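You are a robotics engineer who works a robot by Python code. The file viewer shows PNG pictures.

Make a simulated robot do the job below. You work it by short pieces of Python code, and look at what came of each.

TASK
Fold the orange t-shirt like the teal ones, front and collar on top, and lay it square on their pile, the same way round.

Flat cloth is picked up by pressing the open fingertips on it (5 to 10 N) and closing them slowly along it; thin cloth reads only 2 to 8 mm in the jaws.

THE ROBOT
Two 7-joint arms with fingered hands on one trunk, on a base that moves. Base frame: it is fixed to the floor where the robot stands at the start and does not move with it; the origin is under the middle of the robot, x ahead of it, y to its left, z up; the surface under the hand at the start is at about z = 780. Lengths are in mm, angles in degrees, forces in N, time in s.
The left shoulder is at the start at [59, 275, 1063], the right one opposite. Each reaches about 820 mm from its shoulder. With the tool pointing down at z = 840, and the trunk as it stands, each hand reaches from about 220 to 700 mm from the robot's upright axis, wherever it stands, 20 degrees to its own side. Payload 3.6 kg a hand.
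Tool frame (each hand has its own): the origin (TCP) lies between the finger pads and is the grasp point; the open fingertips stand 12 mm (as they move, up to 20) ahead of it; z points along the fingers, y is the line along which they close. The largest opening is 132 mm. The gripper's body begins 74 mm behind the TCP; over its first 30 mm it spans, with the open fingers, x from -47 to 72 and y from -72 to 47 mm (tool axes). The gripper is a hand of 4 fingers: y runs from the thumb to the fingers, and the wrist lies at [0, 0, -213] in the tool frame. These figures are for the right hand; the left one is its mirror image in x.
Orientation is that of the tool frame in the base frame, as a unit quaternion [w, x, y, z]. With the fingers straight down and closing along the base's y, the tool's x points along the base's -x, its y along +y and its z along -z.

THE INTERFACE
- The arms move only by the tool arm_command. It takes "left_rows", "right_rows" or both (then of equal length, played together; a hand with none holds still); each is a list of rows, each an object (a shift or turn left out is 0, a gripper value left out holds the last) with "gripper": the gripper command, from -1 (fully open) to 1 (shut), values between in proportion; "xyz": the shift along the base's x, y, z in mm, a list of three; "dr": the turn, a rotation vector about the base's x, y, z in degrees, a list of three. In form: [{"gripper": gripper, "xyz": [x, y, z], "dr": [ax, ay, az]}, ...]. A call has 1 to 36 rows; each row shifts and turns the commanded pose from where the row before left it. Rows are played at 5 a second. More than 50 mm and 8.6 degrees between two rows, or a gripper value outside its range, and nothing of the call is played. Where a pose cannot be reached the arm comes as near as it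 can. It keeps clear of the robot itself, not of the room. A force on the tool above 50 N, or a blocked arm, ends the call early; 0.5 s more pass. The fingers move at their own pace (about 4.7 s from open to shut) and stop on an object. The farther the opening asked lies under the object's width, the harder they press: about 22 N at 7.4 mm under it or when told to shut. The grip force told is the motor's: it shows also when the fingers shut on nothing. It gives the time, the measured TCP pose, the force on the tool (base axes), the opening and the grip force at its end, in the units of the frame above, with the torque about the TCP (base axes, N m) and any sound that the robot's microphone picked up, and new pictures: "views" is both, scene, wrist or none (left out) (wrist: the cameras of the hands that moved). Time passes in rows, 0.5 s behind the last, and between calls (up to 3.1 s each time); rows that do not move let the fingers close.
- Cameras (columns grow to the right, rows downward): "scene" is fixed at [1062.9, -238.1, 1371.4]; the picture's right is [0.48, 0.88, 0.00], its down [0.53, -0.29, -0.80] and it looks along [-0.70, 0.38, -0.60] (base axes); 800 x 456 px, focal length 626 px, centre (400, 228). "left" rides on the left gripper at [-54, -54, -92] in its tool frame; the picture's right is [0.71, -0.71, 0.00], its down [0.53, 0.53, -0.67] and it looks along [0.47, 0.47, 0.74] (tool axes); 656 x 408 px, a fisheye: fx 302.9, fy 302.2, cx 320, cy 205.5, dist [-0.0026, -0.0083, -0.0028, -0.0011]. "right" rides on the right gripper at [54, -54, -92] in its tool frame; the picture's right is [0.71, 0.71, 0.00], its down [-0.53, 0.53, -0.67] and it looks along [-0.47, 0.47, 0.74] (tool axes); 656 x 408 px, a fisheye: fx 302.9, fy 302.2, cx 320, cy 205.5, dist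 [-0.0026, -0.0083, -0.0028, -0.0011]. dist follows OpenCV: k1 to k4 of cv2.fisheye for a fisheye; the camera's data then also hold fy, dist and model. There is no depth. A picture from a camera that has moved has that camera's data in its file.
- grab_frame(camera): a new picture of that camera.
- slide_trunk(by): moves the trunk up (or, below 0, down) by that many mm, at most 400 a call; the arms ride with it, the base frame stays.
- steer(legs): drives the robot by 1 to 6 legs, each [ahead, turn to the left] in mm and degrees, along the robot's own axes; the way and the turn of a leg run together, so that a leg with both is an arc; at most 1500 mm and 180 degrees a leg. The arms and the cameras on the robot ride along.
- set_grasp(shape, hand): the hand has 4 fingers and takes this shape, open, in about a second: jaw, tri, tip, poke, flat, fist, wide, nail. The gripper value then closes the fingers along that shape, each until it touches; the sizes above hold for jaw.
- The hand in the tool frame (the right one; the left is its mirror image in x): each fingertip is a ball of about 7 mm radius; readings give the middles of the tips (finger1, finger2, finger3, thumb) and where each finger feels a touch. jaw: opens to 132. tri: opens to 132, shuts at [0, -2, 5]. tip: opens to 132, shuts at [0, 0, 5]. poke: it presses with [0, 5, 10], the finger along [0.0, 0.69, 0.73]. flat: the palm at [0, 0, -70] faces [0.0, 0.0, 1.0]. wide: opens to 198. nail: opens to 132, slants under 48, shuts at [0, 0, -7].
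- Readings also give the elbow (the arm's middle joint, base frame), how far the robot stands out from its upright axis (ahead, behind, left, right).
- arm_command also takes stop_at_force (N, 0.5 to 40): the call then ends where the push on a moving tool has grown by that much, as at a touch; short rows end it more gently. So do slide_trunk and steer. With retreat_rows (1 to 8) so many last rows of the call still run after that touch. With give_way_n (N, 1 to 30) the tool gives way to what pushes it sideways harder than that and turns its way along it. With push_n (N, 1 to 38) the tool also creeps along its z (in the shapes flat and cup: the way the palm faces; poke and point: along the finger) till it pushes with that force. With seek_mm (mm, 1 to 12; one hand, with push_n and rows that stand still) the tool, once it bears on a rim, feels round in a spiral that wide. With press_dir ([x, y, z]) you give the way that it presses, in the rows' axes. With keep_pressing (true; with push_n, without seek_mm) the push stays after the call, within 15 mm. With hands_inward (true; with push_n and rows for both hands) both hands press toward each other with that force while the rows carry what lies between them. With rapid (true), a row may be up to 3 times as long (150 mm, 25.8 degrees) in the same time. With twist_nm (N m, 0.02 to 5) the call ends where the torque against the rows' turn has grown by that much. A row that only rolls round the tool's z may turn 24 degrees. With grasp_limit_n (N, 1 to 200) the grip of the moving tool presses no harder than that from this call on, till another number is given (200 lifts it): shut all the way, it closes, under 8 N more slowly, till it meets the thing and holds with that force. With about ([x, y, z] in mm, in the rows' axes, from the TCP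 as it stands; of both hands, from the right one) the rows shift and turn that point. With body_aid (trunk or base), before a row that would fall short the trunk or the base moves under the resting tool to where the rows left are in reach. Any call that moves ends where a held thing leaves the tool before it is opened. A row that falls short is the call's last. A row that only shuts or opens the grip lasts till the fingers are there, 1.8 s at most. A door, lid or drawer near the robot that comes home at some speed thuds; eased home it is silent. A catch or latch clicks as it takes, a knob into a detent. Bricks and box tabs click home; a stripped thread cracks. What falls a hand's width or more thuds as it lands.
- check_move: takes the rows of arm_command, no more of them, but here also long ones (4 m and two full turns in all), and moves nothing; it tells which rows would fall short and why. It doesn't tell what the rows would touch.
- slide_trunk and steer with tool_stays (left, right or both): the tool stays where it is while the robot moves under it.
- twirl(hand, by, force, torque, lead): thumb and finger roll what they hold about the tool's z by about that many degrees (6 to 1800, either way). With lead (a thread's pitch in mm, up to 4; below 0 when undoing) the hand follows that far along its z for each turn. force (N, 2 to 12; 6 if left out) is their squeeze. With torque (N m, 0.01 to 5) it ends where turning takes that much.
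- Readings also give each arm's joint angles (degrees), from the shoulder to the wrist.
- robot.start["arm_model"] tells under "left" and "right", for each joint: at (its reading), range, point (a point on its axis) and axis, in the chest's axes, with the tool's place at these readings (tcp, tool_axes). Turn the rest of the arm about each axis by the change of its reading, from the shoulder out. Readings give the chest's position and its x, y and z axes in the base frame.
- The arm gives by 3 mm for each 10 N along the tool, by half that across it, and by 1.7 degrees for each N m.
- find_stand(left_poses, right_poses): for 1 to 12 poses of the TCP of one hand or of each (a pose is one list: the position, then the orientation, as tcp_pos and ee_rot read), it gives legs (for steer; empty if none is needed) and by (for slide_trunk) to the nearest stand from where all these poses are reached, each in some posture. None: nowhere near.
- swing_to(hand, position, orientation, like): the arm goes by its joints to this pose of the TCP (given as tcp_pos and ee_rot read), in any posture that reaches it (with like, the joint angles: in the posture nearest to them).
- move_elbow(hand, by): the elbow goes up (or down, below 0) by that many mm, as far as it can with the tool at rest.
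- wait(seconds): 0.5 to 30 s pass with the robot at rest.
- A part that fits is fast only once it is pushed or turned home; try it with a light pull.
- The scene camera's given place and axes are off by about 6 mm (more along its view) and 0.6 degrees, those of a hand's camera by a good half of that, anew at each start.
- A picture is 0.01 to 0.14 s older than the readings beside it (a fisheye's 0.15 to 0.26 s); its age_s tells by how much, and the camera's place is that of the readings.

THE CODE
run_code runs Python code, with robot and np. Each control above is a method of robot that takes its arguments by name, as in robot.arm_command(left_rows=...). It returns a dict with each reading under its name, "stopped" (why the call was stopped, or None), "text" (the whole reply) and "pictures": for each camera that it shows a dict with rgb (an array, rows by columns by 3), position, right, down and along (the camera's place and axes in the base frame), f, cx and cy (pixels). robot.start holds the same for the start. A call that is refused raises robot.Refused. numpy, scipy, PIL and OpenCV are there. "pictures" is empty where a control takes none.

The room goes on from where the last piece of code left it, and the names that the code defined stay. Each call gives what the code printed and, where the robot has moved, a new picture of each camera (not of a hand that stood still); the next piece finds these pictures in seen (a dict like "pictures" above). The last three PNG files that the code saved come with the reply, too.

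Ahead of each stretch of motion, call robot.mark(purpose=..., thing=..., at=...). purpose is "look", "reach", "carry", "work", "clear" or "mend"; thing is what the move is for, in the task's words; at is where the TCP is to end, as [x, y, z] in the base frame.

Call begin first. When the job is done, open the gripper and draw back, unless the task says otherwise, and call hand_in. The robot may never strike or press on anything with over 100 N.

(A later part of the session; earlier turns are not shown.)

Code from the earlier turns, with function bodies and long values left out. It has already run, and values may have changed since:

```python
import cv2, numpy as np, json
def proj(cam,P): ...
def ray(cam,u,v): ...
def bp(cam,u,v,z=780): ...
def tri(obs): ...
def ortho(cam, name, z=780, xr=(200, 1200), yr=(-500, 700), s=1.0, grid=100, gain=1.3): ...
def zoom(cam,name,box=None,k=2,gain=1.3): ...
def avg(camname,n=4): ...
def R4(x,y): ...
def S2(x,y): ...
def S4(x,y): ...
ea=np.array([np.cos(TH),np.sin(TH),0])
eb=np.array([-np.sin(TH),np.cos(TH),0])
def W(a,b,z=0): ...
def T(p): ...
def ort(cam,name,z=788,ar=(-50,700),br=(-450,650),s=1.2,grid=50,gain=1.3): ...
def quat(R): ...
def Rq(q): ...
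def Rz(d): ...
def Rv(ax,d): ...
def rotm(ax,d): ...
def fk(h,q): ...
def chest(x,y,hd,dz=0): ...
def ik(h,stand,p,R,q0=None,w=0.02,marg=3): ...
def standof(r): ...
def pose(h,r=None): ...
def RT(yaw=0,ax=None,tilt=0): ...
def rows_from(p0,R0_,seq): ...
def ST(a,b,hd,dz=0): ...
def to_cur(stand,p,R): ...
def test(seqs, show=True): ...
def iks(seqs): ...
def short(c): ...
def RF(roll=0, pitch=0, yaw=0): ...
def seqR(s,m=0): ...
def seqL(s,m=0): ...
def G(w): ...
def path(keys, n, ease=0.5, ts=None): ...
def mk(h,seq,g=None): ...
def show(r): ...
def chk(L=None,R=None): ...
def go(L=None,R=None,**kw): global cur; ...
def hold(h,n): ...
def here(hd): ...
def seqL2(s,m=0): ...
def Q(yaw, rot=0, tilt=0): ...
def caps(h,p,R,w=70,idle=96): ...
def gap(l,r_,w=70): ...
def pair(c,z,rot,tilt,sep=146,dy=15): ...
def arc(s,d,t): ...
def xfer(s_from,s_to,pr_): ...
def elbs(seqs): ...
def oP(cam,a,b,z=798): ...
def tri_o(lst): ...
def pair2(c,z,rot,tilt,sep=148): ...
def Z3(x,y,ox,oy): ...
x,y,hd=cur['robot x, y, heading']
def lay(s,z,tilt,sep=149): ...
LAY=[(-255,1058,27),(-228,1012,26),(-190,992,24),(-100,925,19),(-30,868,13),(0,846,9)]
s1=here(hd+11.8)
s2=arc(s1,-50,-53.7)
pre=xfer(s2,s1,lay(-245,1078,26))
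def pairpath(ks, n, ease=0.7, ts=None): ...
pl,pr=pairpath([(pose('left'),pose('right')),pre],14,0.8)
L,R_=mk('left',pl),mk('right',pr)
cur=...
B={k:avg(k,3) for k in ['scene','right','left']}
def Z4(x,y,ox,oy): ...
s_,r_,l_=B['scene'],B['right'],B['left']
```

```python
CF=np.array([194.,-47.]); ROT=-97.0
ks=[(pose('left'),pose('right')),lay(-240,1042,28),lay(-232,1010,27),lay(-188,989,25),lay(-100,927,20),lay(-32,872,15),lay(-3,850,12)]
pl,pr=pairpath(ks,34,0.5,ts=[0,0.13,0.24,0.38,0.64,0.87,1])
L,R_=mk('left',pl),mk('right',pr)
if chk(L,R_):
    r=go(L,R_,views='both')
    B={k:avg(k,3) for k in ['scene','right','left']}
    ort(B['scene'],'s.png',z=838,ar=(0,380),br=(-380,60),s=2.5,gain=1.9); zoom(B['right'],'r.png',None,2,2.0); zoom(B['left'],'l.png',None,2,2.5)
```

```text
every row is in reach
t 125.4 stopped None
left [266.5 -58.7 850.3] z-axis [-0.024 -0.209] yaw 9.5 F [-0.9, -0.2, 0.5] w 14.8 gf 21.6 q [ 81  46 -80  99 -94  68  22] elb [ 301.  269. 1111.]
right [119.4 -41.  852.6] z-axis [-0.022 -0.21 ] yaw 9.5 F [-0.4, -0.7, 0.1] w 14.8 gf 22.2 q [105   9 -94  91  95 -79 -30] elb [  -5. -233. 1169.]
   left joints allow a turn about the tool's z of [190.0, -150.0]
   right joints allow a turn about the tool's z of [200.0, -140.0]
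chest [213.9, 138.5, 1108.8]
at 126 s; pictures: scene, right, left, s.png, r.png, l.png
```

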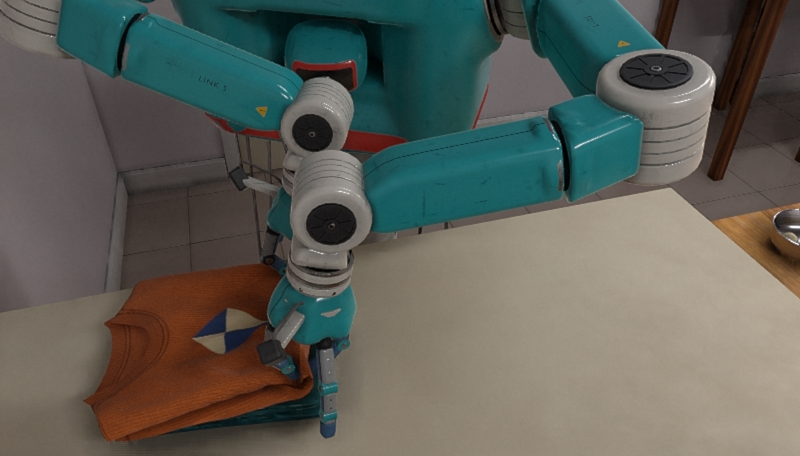

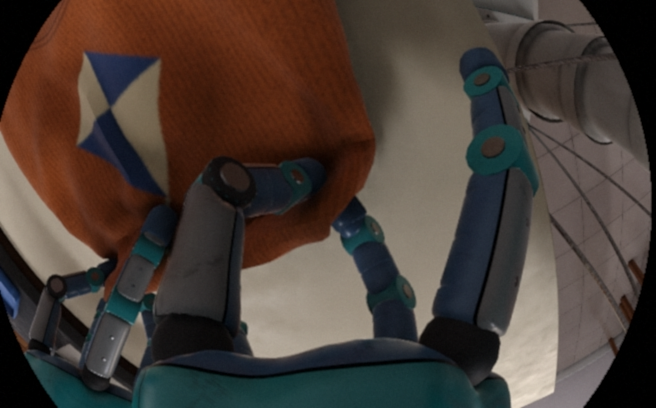

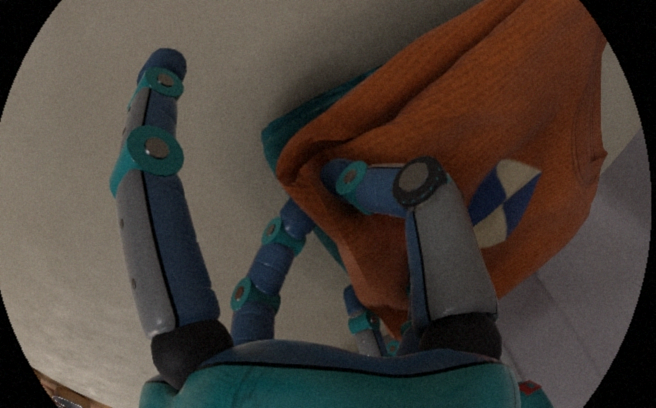

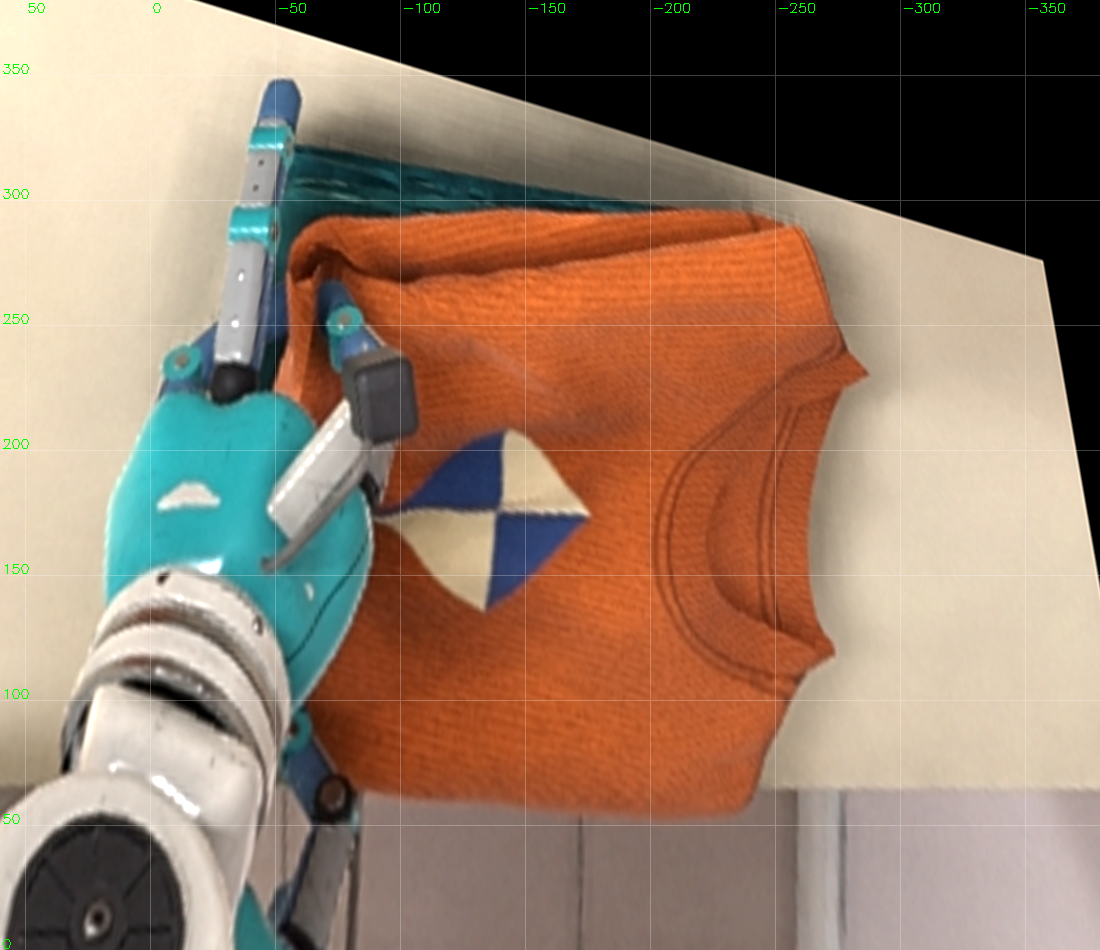

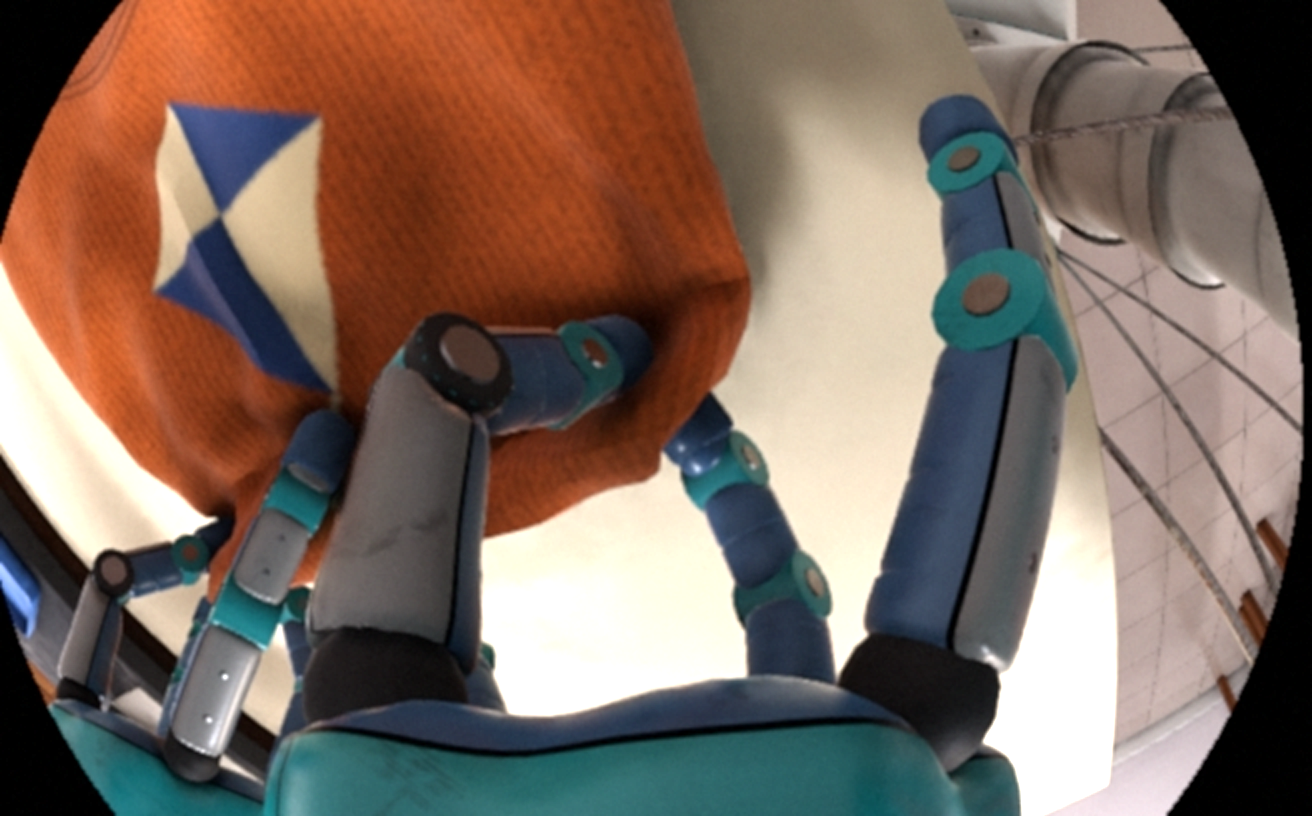

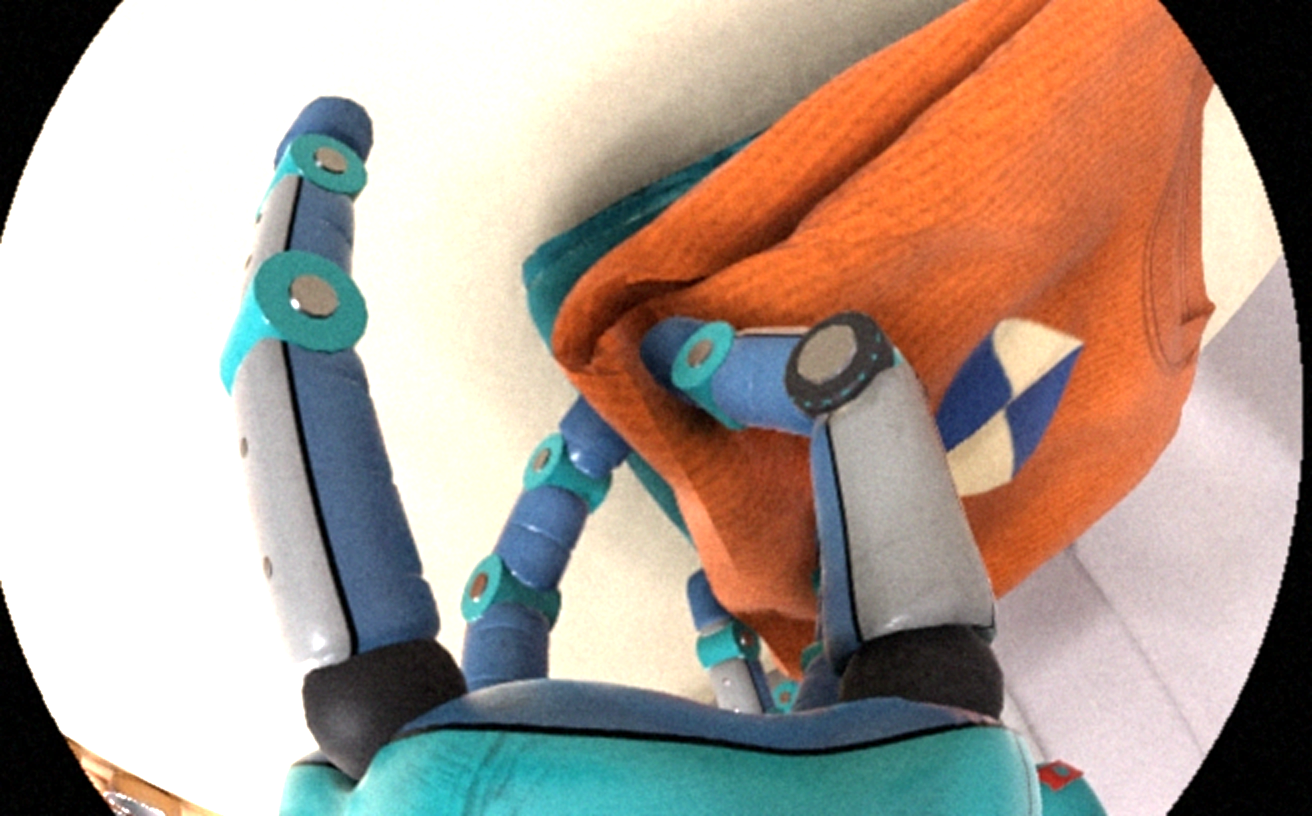

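```python
ks=[lay(0,849,12),lay(2,847,12),lay(3,846,12)]
g=[None]*3
r=go(mk('left',[k[0] for k in ks]),mk('right',[k[1] for k in ks]))
robot.mark(purpose='clear',thing='orange t-shirt on the pile',at=list(lay(30,960,0,215)[1][0]))
ks=[lay(s,z,12) for s,z in [(4,846),(6,846),(8,847),(10,849),(12,852),(14,857),(16,865)]]
pl=[k[0] for k in ks]; pr=[k[1] for k in ks]
a,b=pairpath([ks[-1],lay(22,905,8,160),lay(30,960,0,215)],9,0.4); pl+=a; pr+=b
g=[G(46)]*7+[G(70)]*9
print(min(gap(p,q,60) for p,q in zip(pl,pr)))
L,R_=mk('left',pl,g),mk('right',pr,g)
if chk(L,R_):
    r=go(L,R_,views='both')
    B={k:avg(k,3) for k in ['scene','right','left']}
    ort(B['scene'],'s.png',z=842,ar=(0,380),br=(-380,60),s=2.5,gain=1.9); ort(B['right'],'r.png',z=842,ar=(0,380),br=(-380,60),s=2.5,gain=1.9); ort(B['left'],'l.png',z=842,ar=(0,380),br=(-380,60),s=2.5,gain=2.3)
```

```text
t 126.5 stopped None
left [268.5 -53.2 846.1] z-axis [-0.026 -0.209] yaw 9.5 F [-1.0, 0.0, 0.4] w 14.8 gf 22.6 q [ 80  46 -80  99 -95  68  21] elb [ 302.  275. 1109.]
right [119.9 -34.8 847.9] z-axis [-0.022 -0.202] yaw 8.9 F [-0.4, -0.8, 0.7] w 14.8 gf 22.3 q [104   8 -94  90  95 -79 -30] elb [  -3. -228. 1165.]
   left joints allow a turn about the tool's z of [190.0, -150.0]
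   right joints allow a turn about the tool's z of [200.0, -140.0]
chest [213.9, 138.6, 1108.8]
14.854246258878462
every row is in reach
t 130.3 stopped None
left [303.6 -30.4 960.3] z-axis [-0.     0.002] yaw 8.7 F [-0.3, 0.1, -0.2] w 70.2 gf 0.0 q [ 94  47 -77  90 -81  89  13] elb [ 296.  259. 1177.]
right [ 90.3  -4.1 962.2] z-axis [-0.004 -0.003] yaw 9.3 F [-0.2, -0.2, 0.3] w 69.0 gf 0.1 q [110  18 -79 102 105 -80 -28] elb [ -26. -265. 1219.]
   left joints allow a turn about the tool's z of [180.0, -160.0]
   right joints allow a turn about the tool's z of [240.0, -140.0]
chest [214.0, 138.4, 1108.1]
at 130 s; pictures: scene, right, left, s.png, r.png, l.png
```

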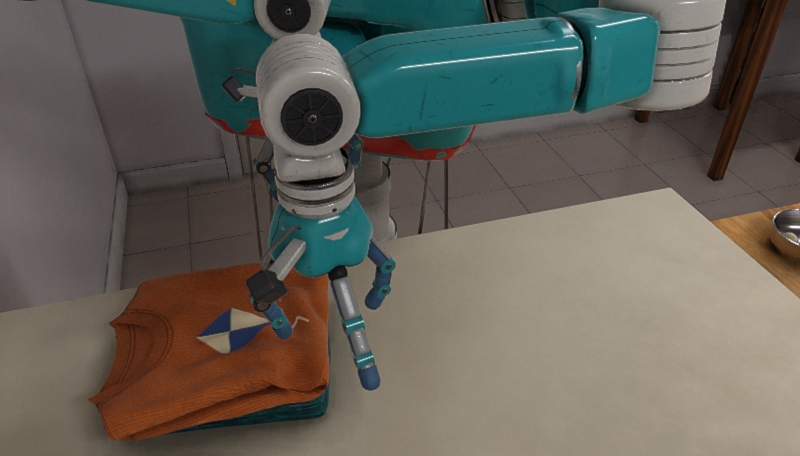

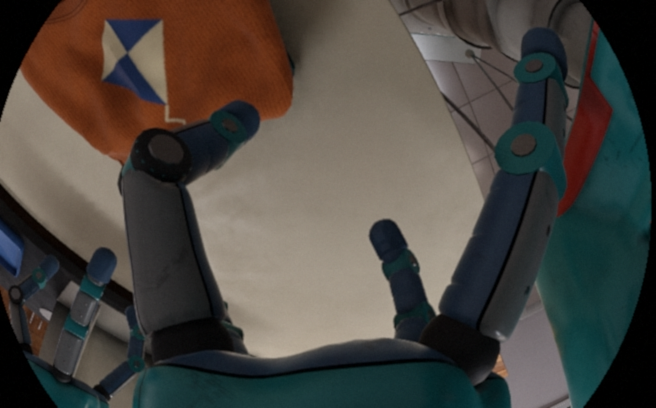

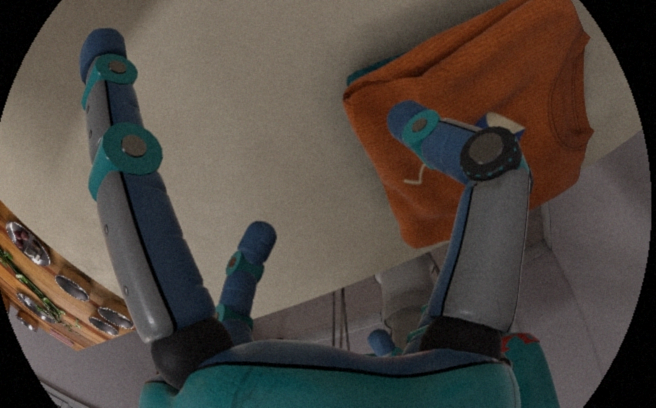

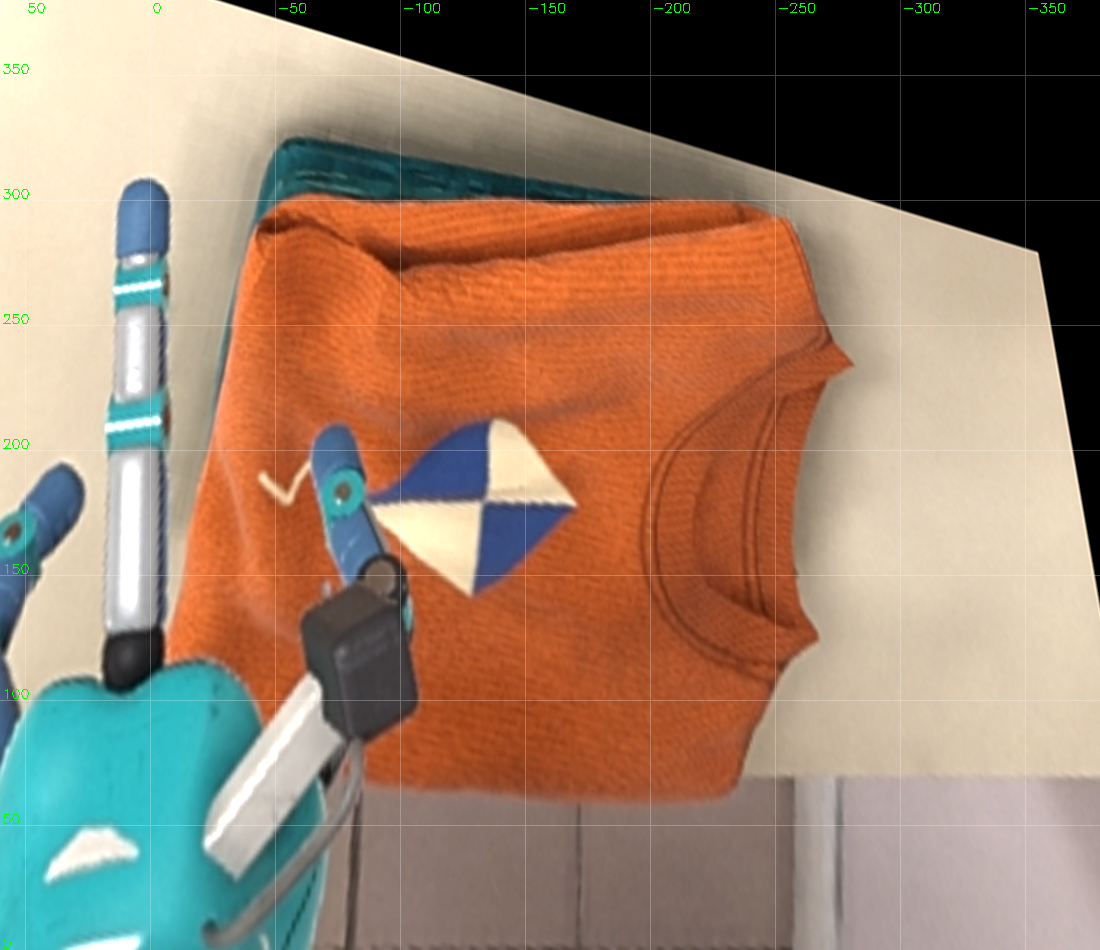

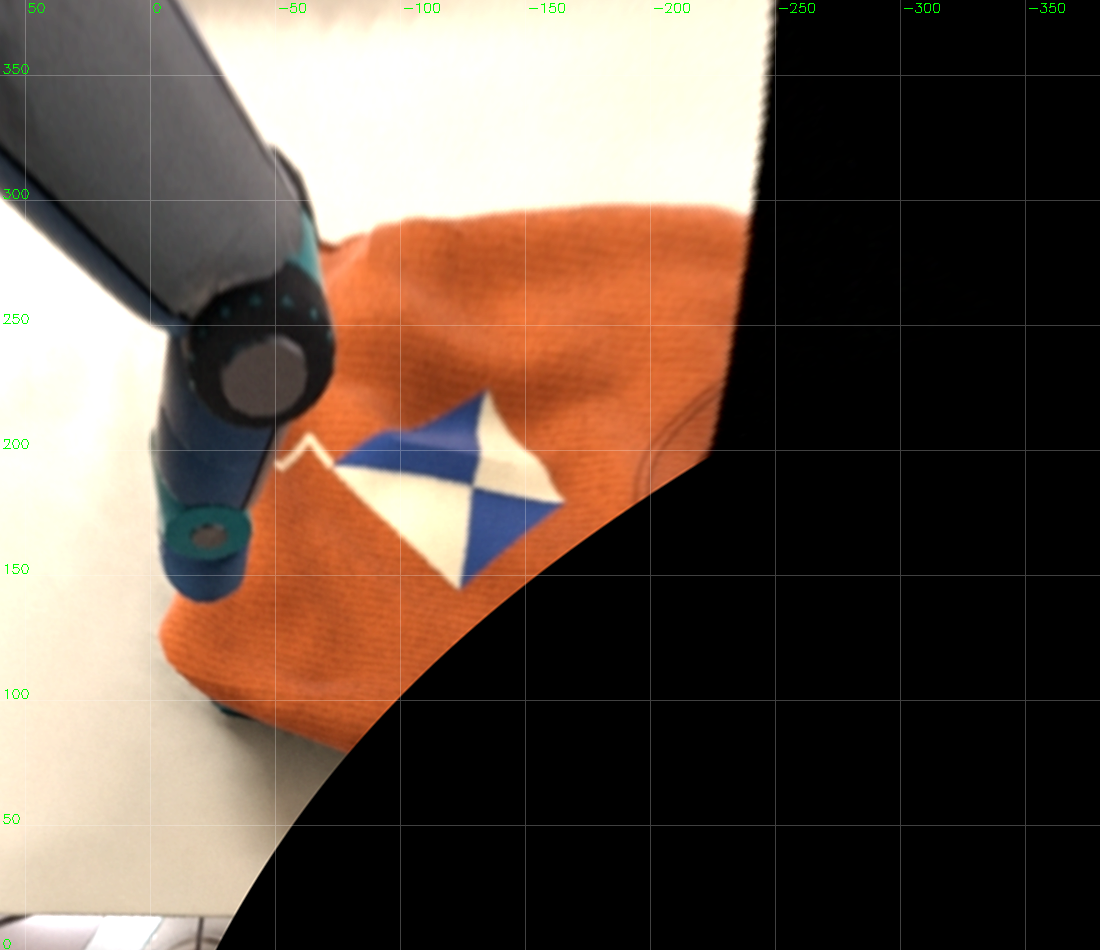

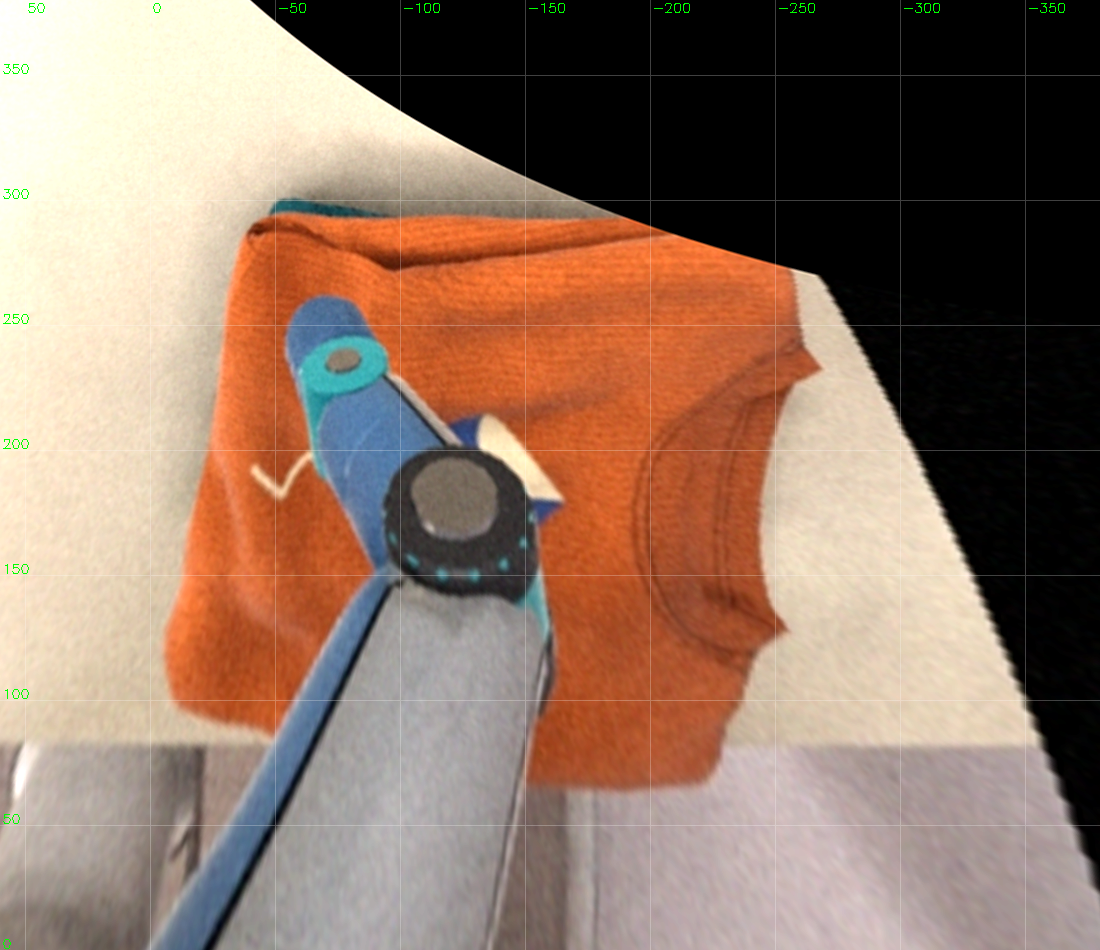

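```python
def tri_z(lst,z=842):
    p,e=tri([(B[k],*proj(B[k],W(a,b,z))) for k,a,b in lst]); return T(p).round(),np.round(e,1)
print('neck far',tri_z([('scene',234,-281),('left',232.5,-269)]))
print('neck near',tri_z([('scene',125,-267),('left',128,-255)]))
print('sh near',tri_z([('scene',63,-233),('left',69,-225)]))
print('fold far',tri_z([('scene',287,-42),('left',286,-38)]))
print('kite tip',tri_z([('scene',178,-171),('left',179,-166),('right',179,-166)]))
print('kite ctr',tri_z([('scene',179,-134),('right',185,-129)]))
print('kite far',tri_z([('scene',212,-140),('left',214,-135),('right',223,-135)]))
print('tail',tri_z([('scene',191,-44),('left',193,-41),('right',193,-50)]))
print('fold near',tri_z([('left',122,-5),('right',125,-3)]))
print('collar front',tri_z([('scene',168,-197),('left',171,-193)]))
zoom(B['scene'],'s.png',(70,230,400,456),4,1.9)
zoom(B['left'],'l.png',(320,0,640,270),4,2.4)
zoom(B['right'],'r.png',(10,0,340,200),4,2.2)
```

```text
neck far (array([ 220., -286.,  825.]), array([1.4, 1.4]))
neck near (array([ 103., -274.,  821.]), array([0.9, 0.9]))
sh near (array([  43., -238.,  825.]), array([0.9, 0.9]))
fold far (array([287., -40., 843.]), array([2., 2.]))
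kite tip (array([ 179., -168.,  842.]), array([3.2, 1.6, 1.7]))
kite ctr (array([ 183., -131.,  845.]), array([2.8, 2.8]))
kite far (array([ 218., -135.,  848.]), array([4.1, 1.9, 2.2]))
tail (array([193., -45., 843.]), array([1.2, 4. , 5. ]))
fold near (array([124.,  -5., 844.]), array([1., 1.]))
collar front (array([ 162., -198.,  835.]), array([1.4, 1.4]))
at 130 s; pictures: s.png, l.png, r.png
```

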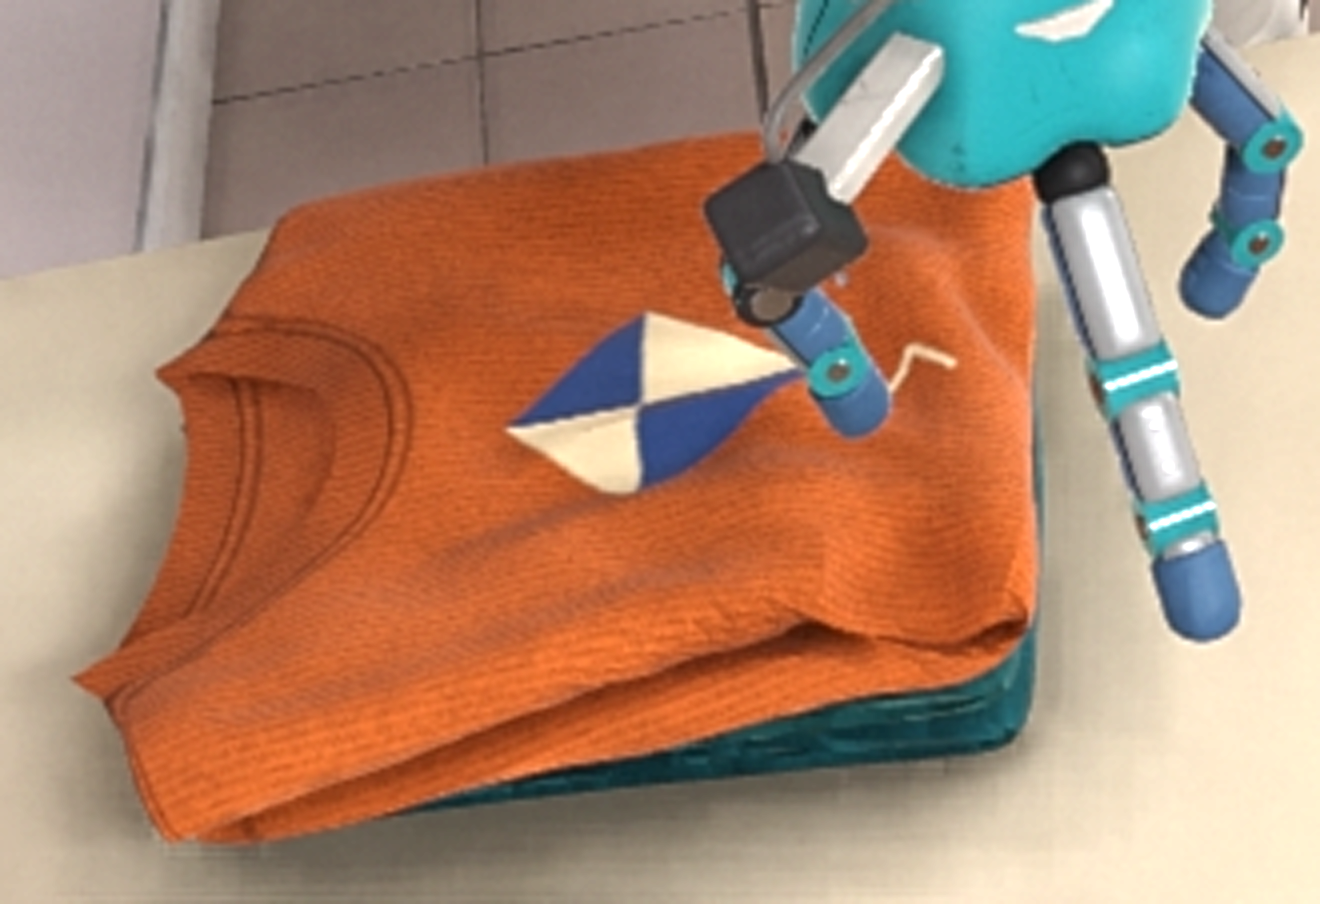

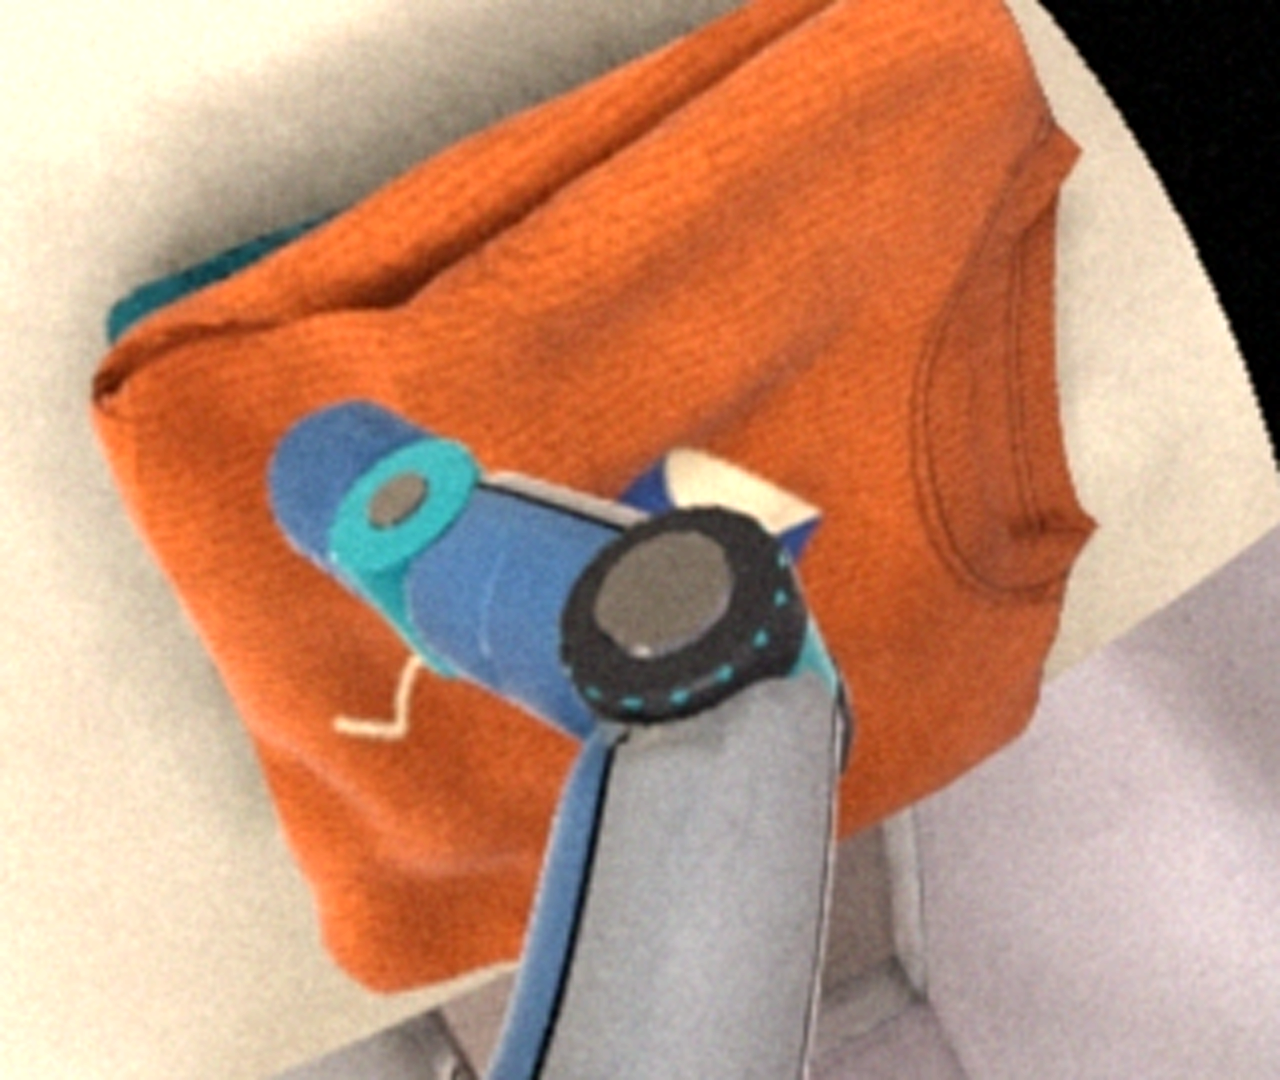

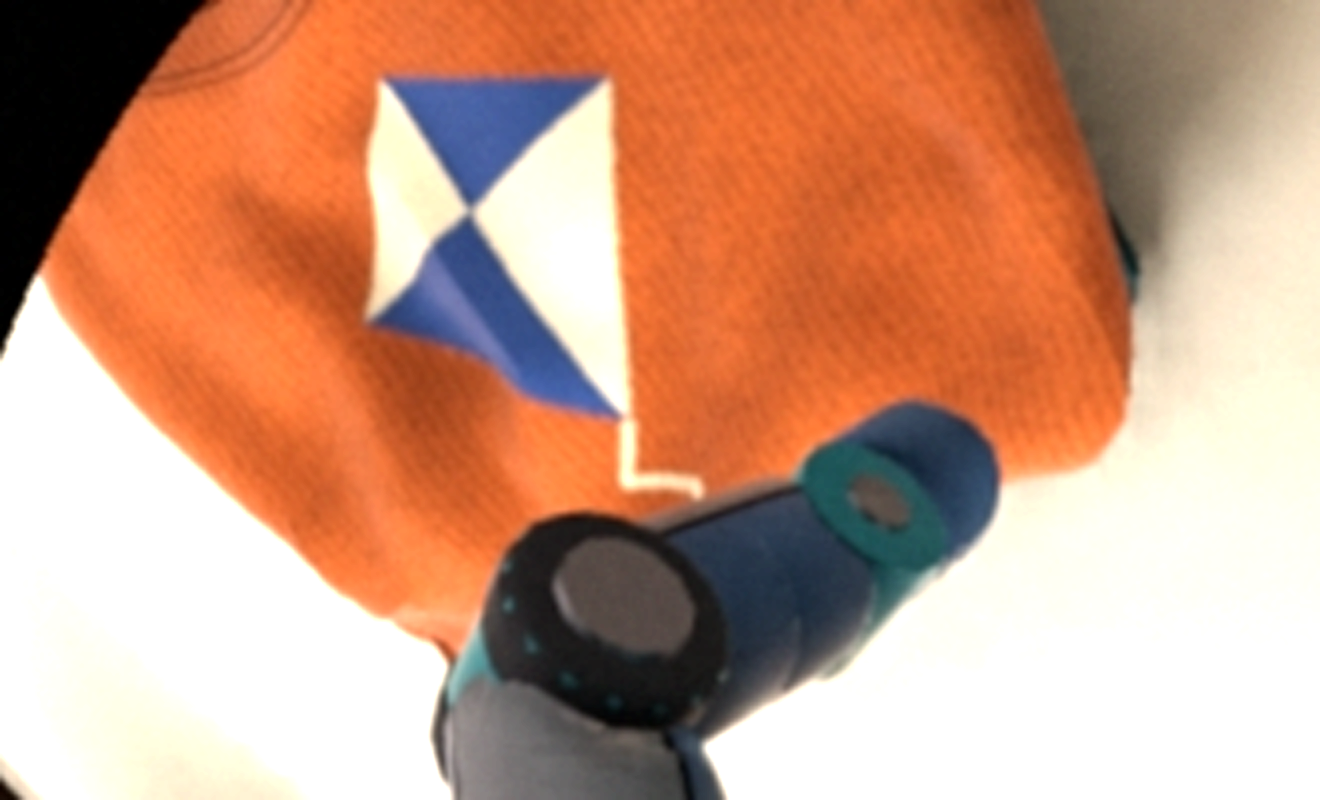

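```python
robot.mark(purpose='clear',thing='orange t-shirt on the pile',at=list(W(30,-160,1030)))
pl=path([pose('left'),(W(270,180,1030),RT(0))],12,ease=0.8); pr=path([pose('right'),(W(30,-160,1030),RT(0))],12,ease=0.8)
q=cur['right_joint angles']; x,y,hd=cur['robot x, y, heading']
for p,R in pr[2::3]:
    q,e,el=ik('right',here(hd+11.8),p,R,q); print(T(el).round())
L,R_=mk('left',pl,-1),mk('right',pr,-1)
if chk(L,R_) and T(el)[1]>-425:
    r=go(L,R_,views='both')
    B={k:avg(k,4) for k in ['scene','right']}
    ort(B['scene'],'s.png',z=835,ar=(0,380),br=(-380,60),s=2.5,gain=1.9); ort(B['right'],'r.png',z=835,ar=(0,380),br=(-380,60),s=2.5,gain=1.9); zoom(B['right'],'r2.png',(100,0,500,260),3,2.2)
```

```text
[ -44. -290. 1225.]
[ -78. -334. 1237.]
[-120. -373. 1246.]
[-146. -390. 1250.]
every row is in reach
t 133.1 stopped None
left [ 270.2  179.4 1029.6] z-axis [0.004 0.004] yaw -0.1 F [-0.3, 0.2, -0.4] w 131.8 gf 0.0 q [ 92  88 -68 125 -69  93   1] elb [ 248.  466. 1220.]
right [  30.4 -159.7 1029.8] z-axis [-0.     0.004] yaw -0.0 F [0.0, 0.0, 0.0] w 130.7 gf 0.0 q [107  51 -74 120 113 -87 -31] elb [-143. -392. 1248.]
   left joints allow a turn about the tool's z of [170.0, -170.0]
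   right joints allow a turn about the tool's z of [250.0, -150.0]
chest [213.8, 138.5, 1108.1]
at 133 s; pictures: scene, right, left, s.png, r.png, r2.png
```

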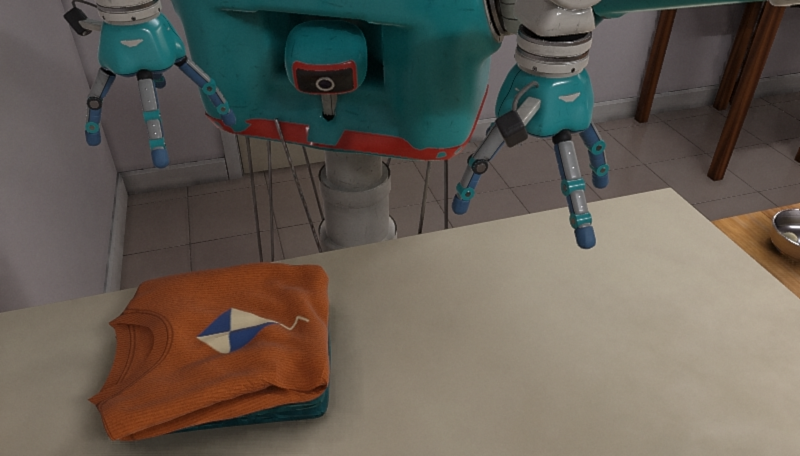

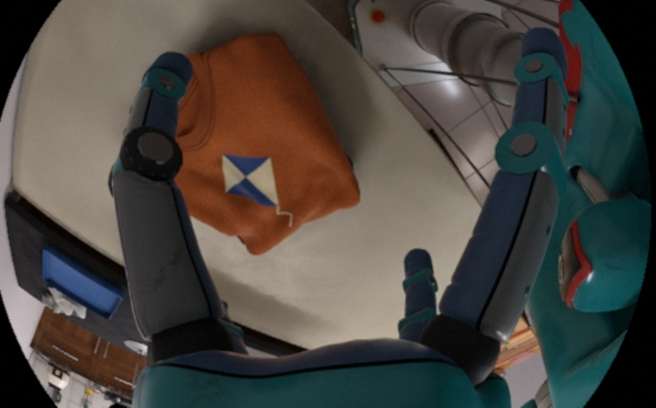

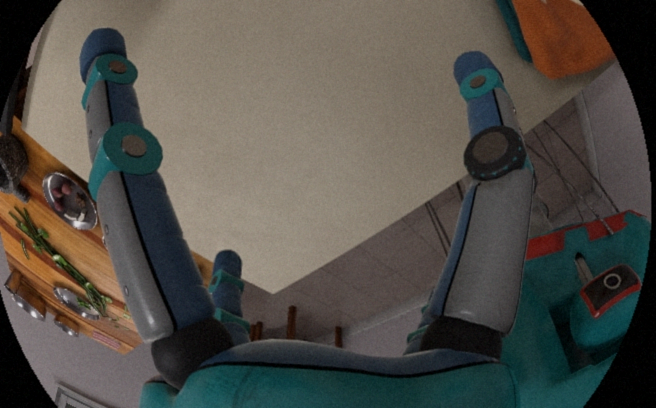

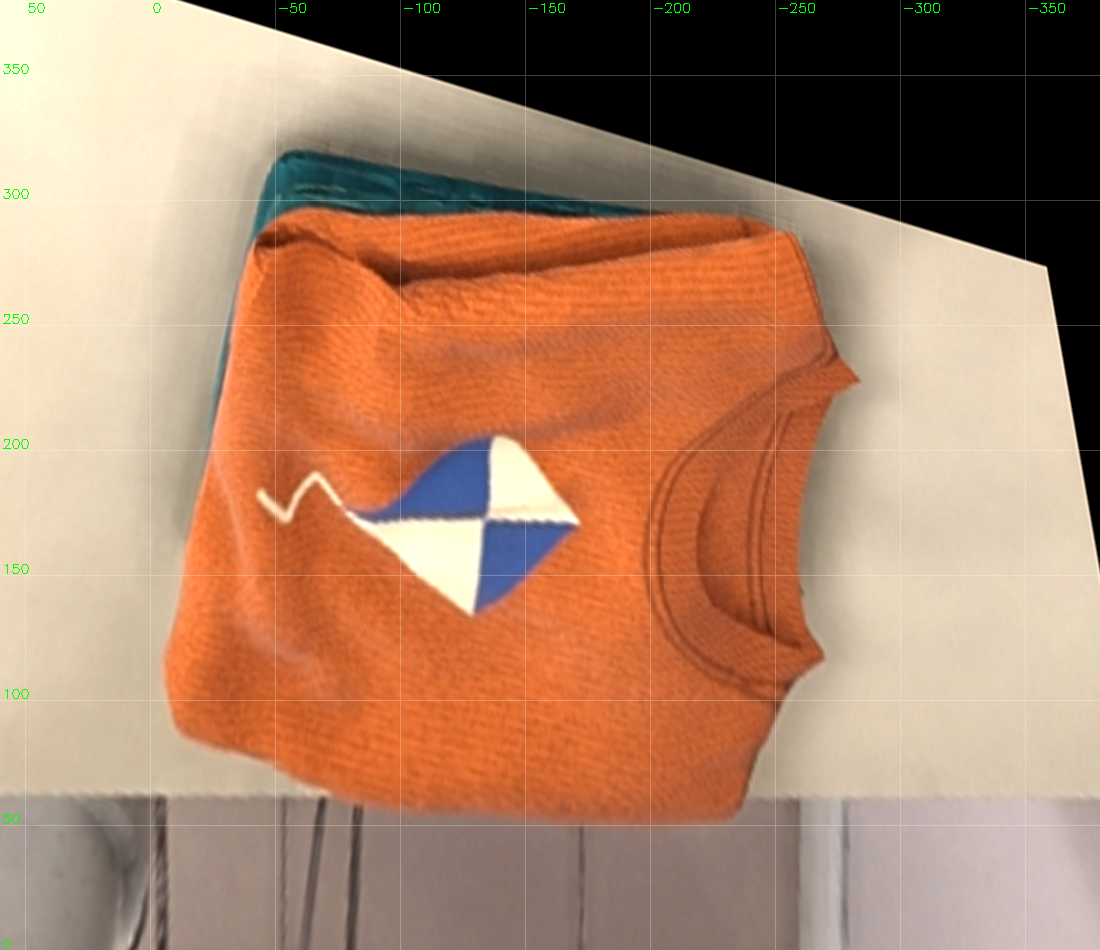

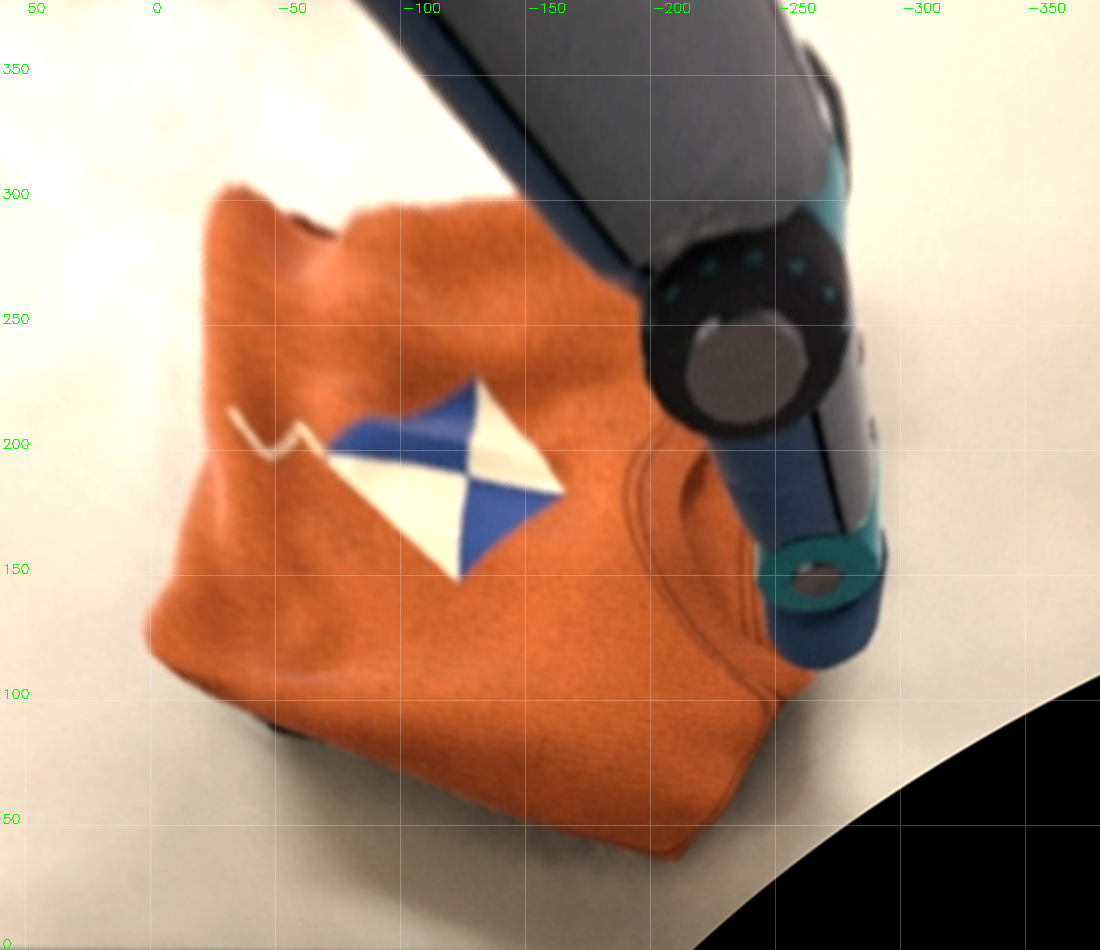

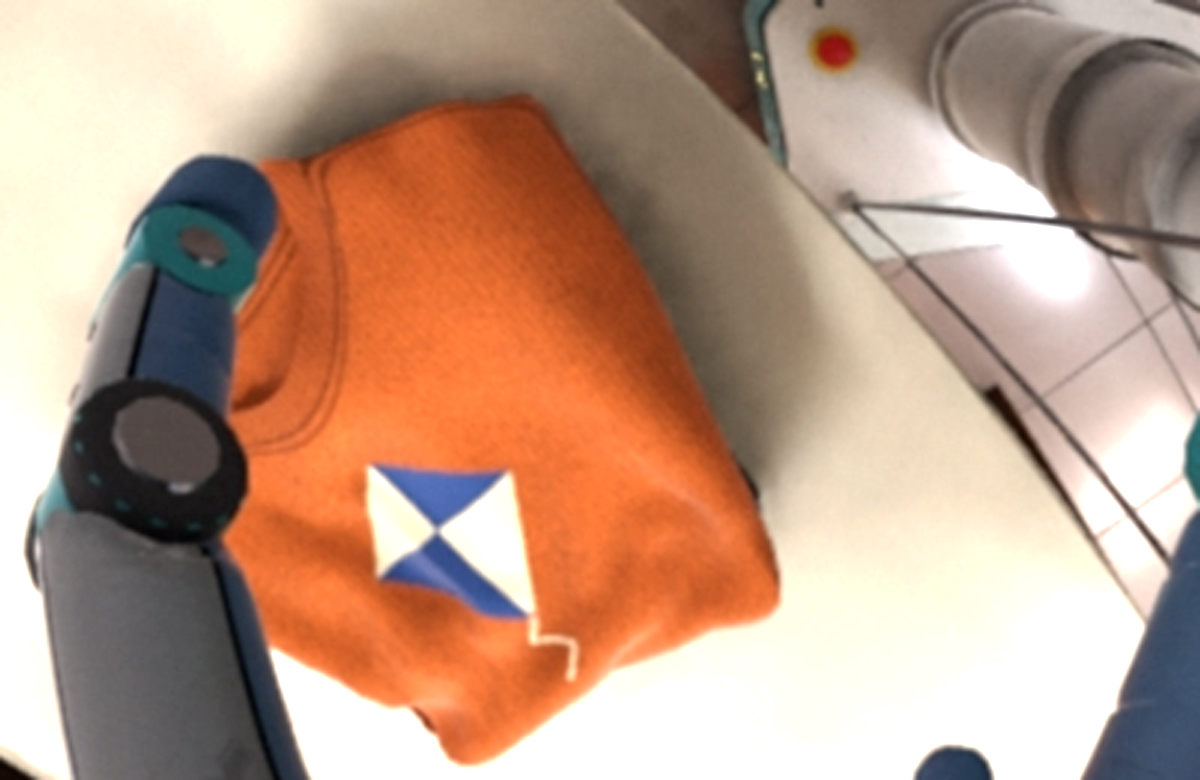

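```python
B1=B
robot.mark(purpose='mend',thing='orange t-shirt, near shoulder overhangs the pile',at=list(W(78,-212,835)))
def K(roll=0,pitch=0):
    # roll>0: fingers point inward (+a); pitch>0: fingers point to the fold (+b)
    return Rz(-8)@Rv(eb,-roll)@Rv(ea,pitch)@RT(-90)
pr=path([pose('right'),(W(55,-195,950),Rz(35)@K(-3,4)),(W(72,-210,895),K(-5,8))],16,ease=0.5)
q=cur['right_joint angles']
for p,R in pr[3::4]+[(W(78,-212,832),K(-5,8)),(W(150,-205,882),K(10,8)),(W(92,-214,842),K(20,8))]:
    q,e,el=ik('right',here(hd+11.8),p,R,q); print(np.round(q),T(el).round())
R_=mk('right',pr,G(48))
if chk(None,R_):
    r=go(None,R_,views='both')
    B={k:avg(k,4) for k in ['scene','right']}
    zoom(B['right'],'r.png',(100,0,560,340),3,2.2); ort(B['right'],'r2.png',z=825,ar=(0,280),br=(-330,-30),s=3.5,gain=2.0)
```

```text
[105.  50. -79. 117. 111. -84. -14.] [-143. -393. 1239.]
[103.  50. -85. 113. 109. -80.  12.] [-138. -396. 1224.]
[100.  49. -90. 109. 108. -75.  34.] [-137. -402. 1204.]
[ 97.  49. -92. 107. 107. -70.  48.] [-137. -406. 1188.]
[ 91.  45. -96. 103. 102. -65.  47.] [-124. -403. 1152.]
[ 96.  44. -92. 101.  94. -59.  50.] [-114. -392. 1176.]
[ 86.  54. -93. 121.  67. -54.  68.] [-168. -431. 1143.]
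every row is in reach
t 136.6 stopped None
left [ 270.5  180.  1029.5] z-axis [0.004 0.004] yaw -0.0 F [-0.3, 0.3, -0.1] w 131.8 gf 0.0 q [ 92  88 -69 125 -69  93   1] elb [ 248.  468. 1221.]
right [  72.  -209.8  894.3] z-axis [-0.071  0.149] yaw -98.1 F [0.1, -0.1, 0.6] w 47.6 gf 0.1 q [ 98  49 -94 108 108 -69  48] elb [-134. -406. 1195.]
   right joints allow a turn about the tool's z of [160.0, -220.0]
chest [213.9, 138.6, 1109.0]
at 137 s; pictures: scene, right, r.png, r2.png
```

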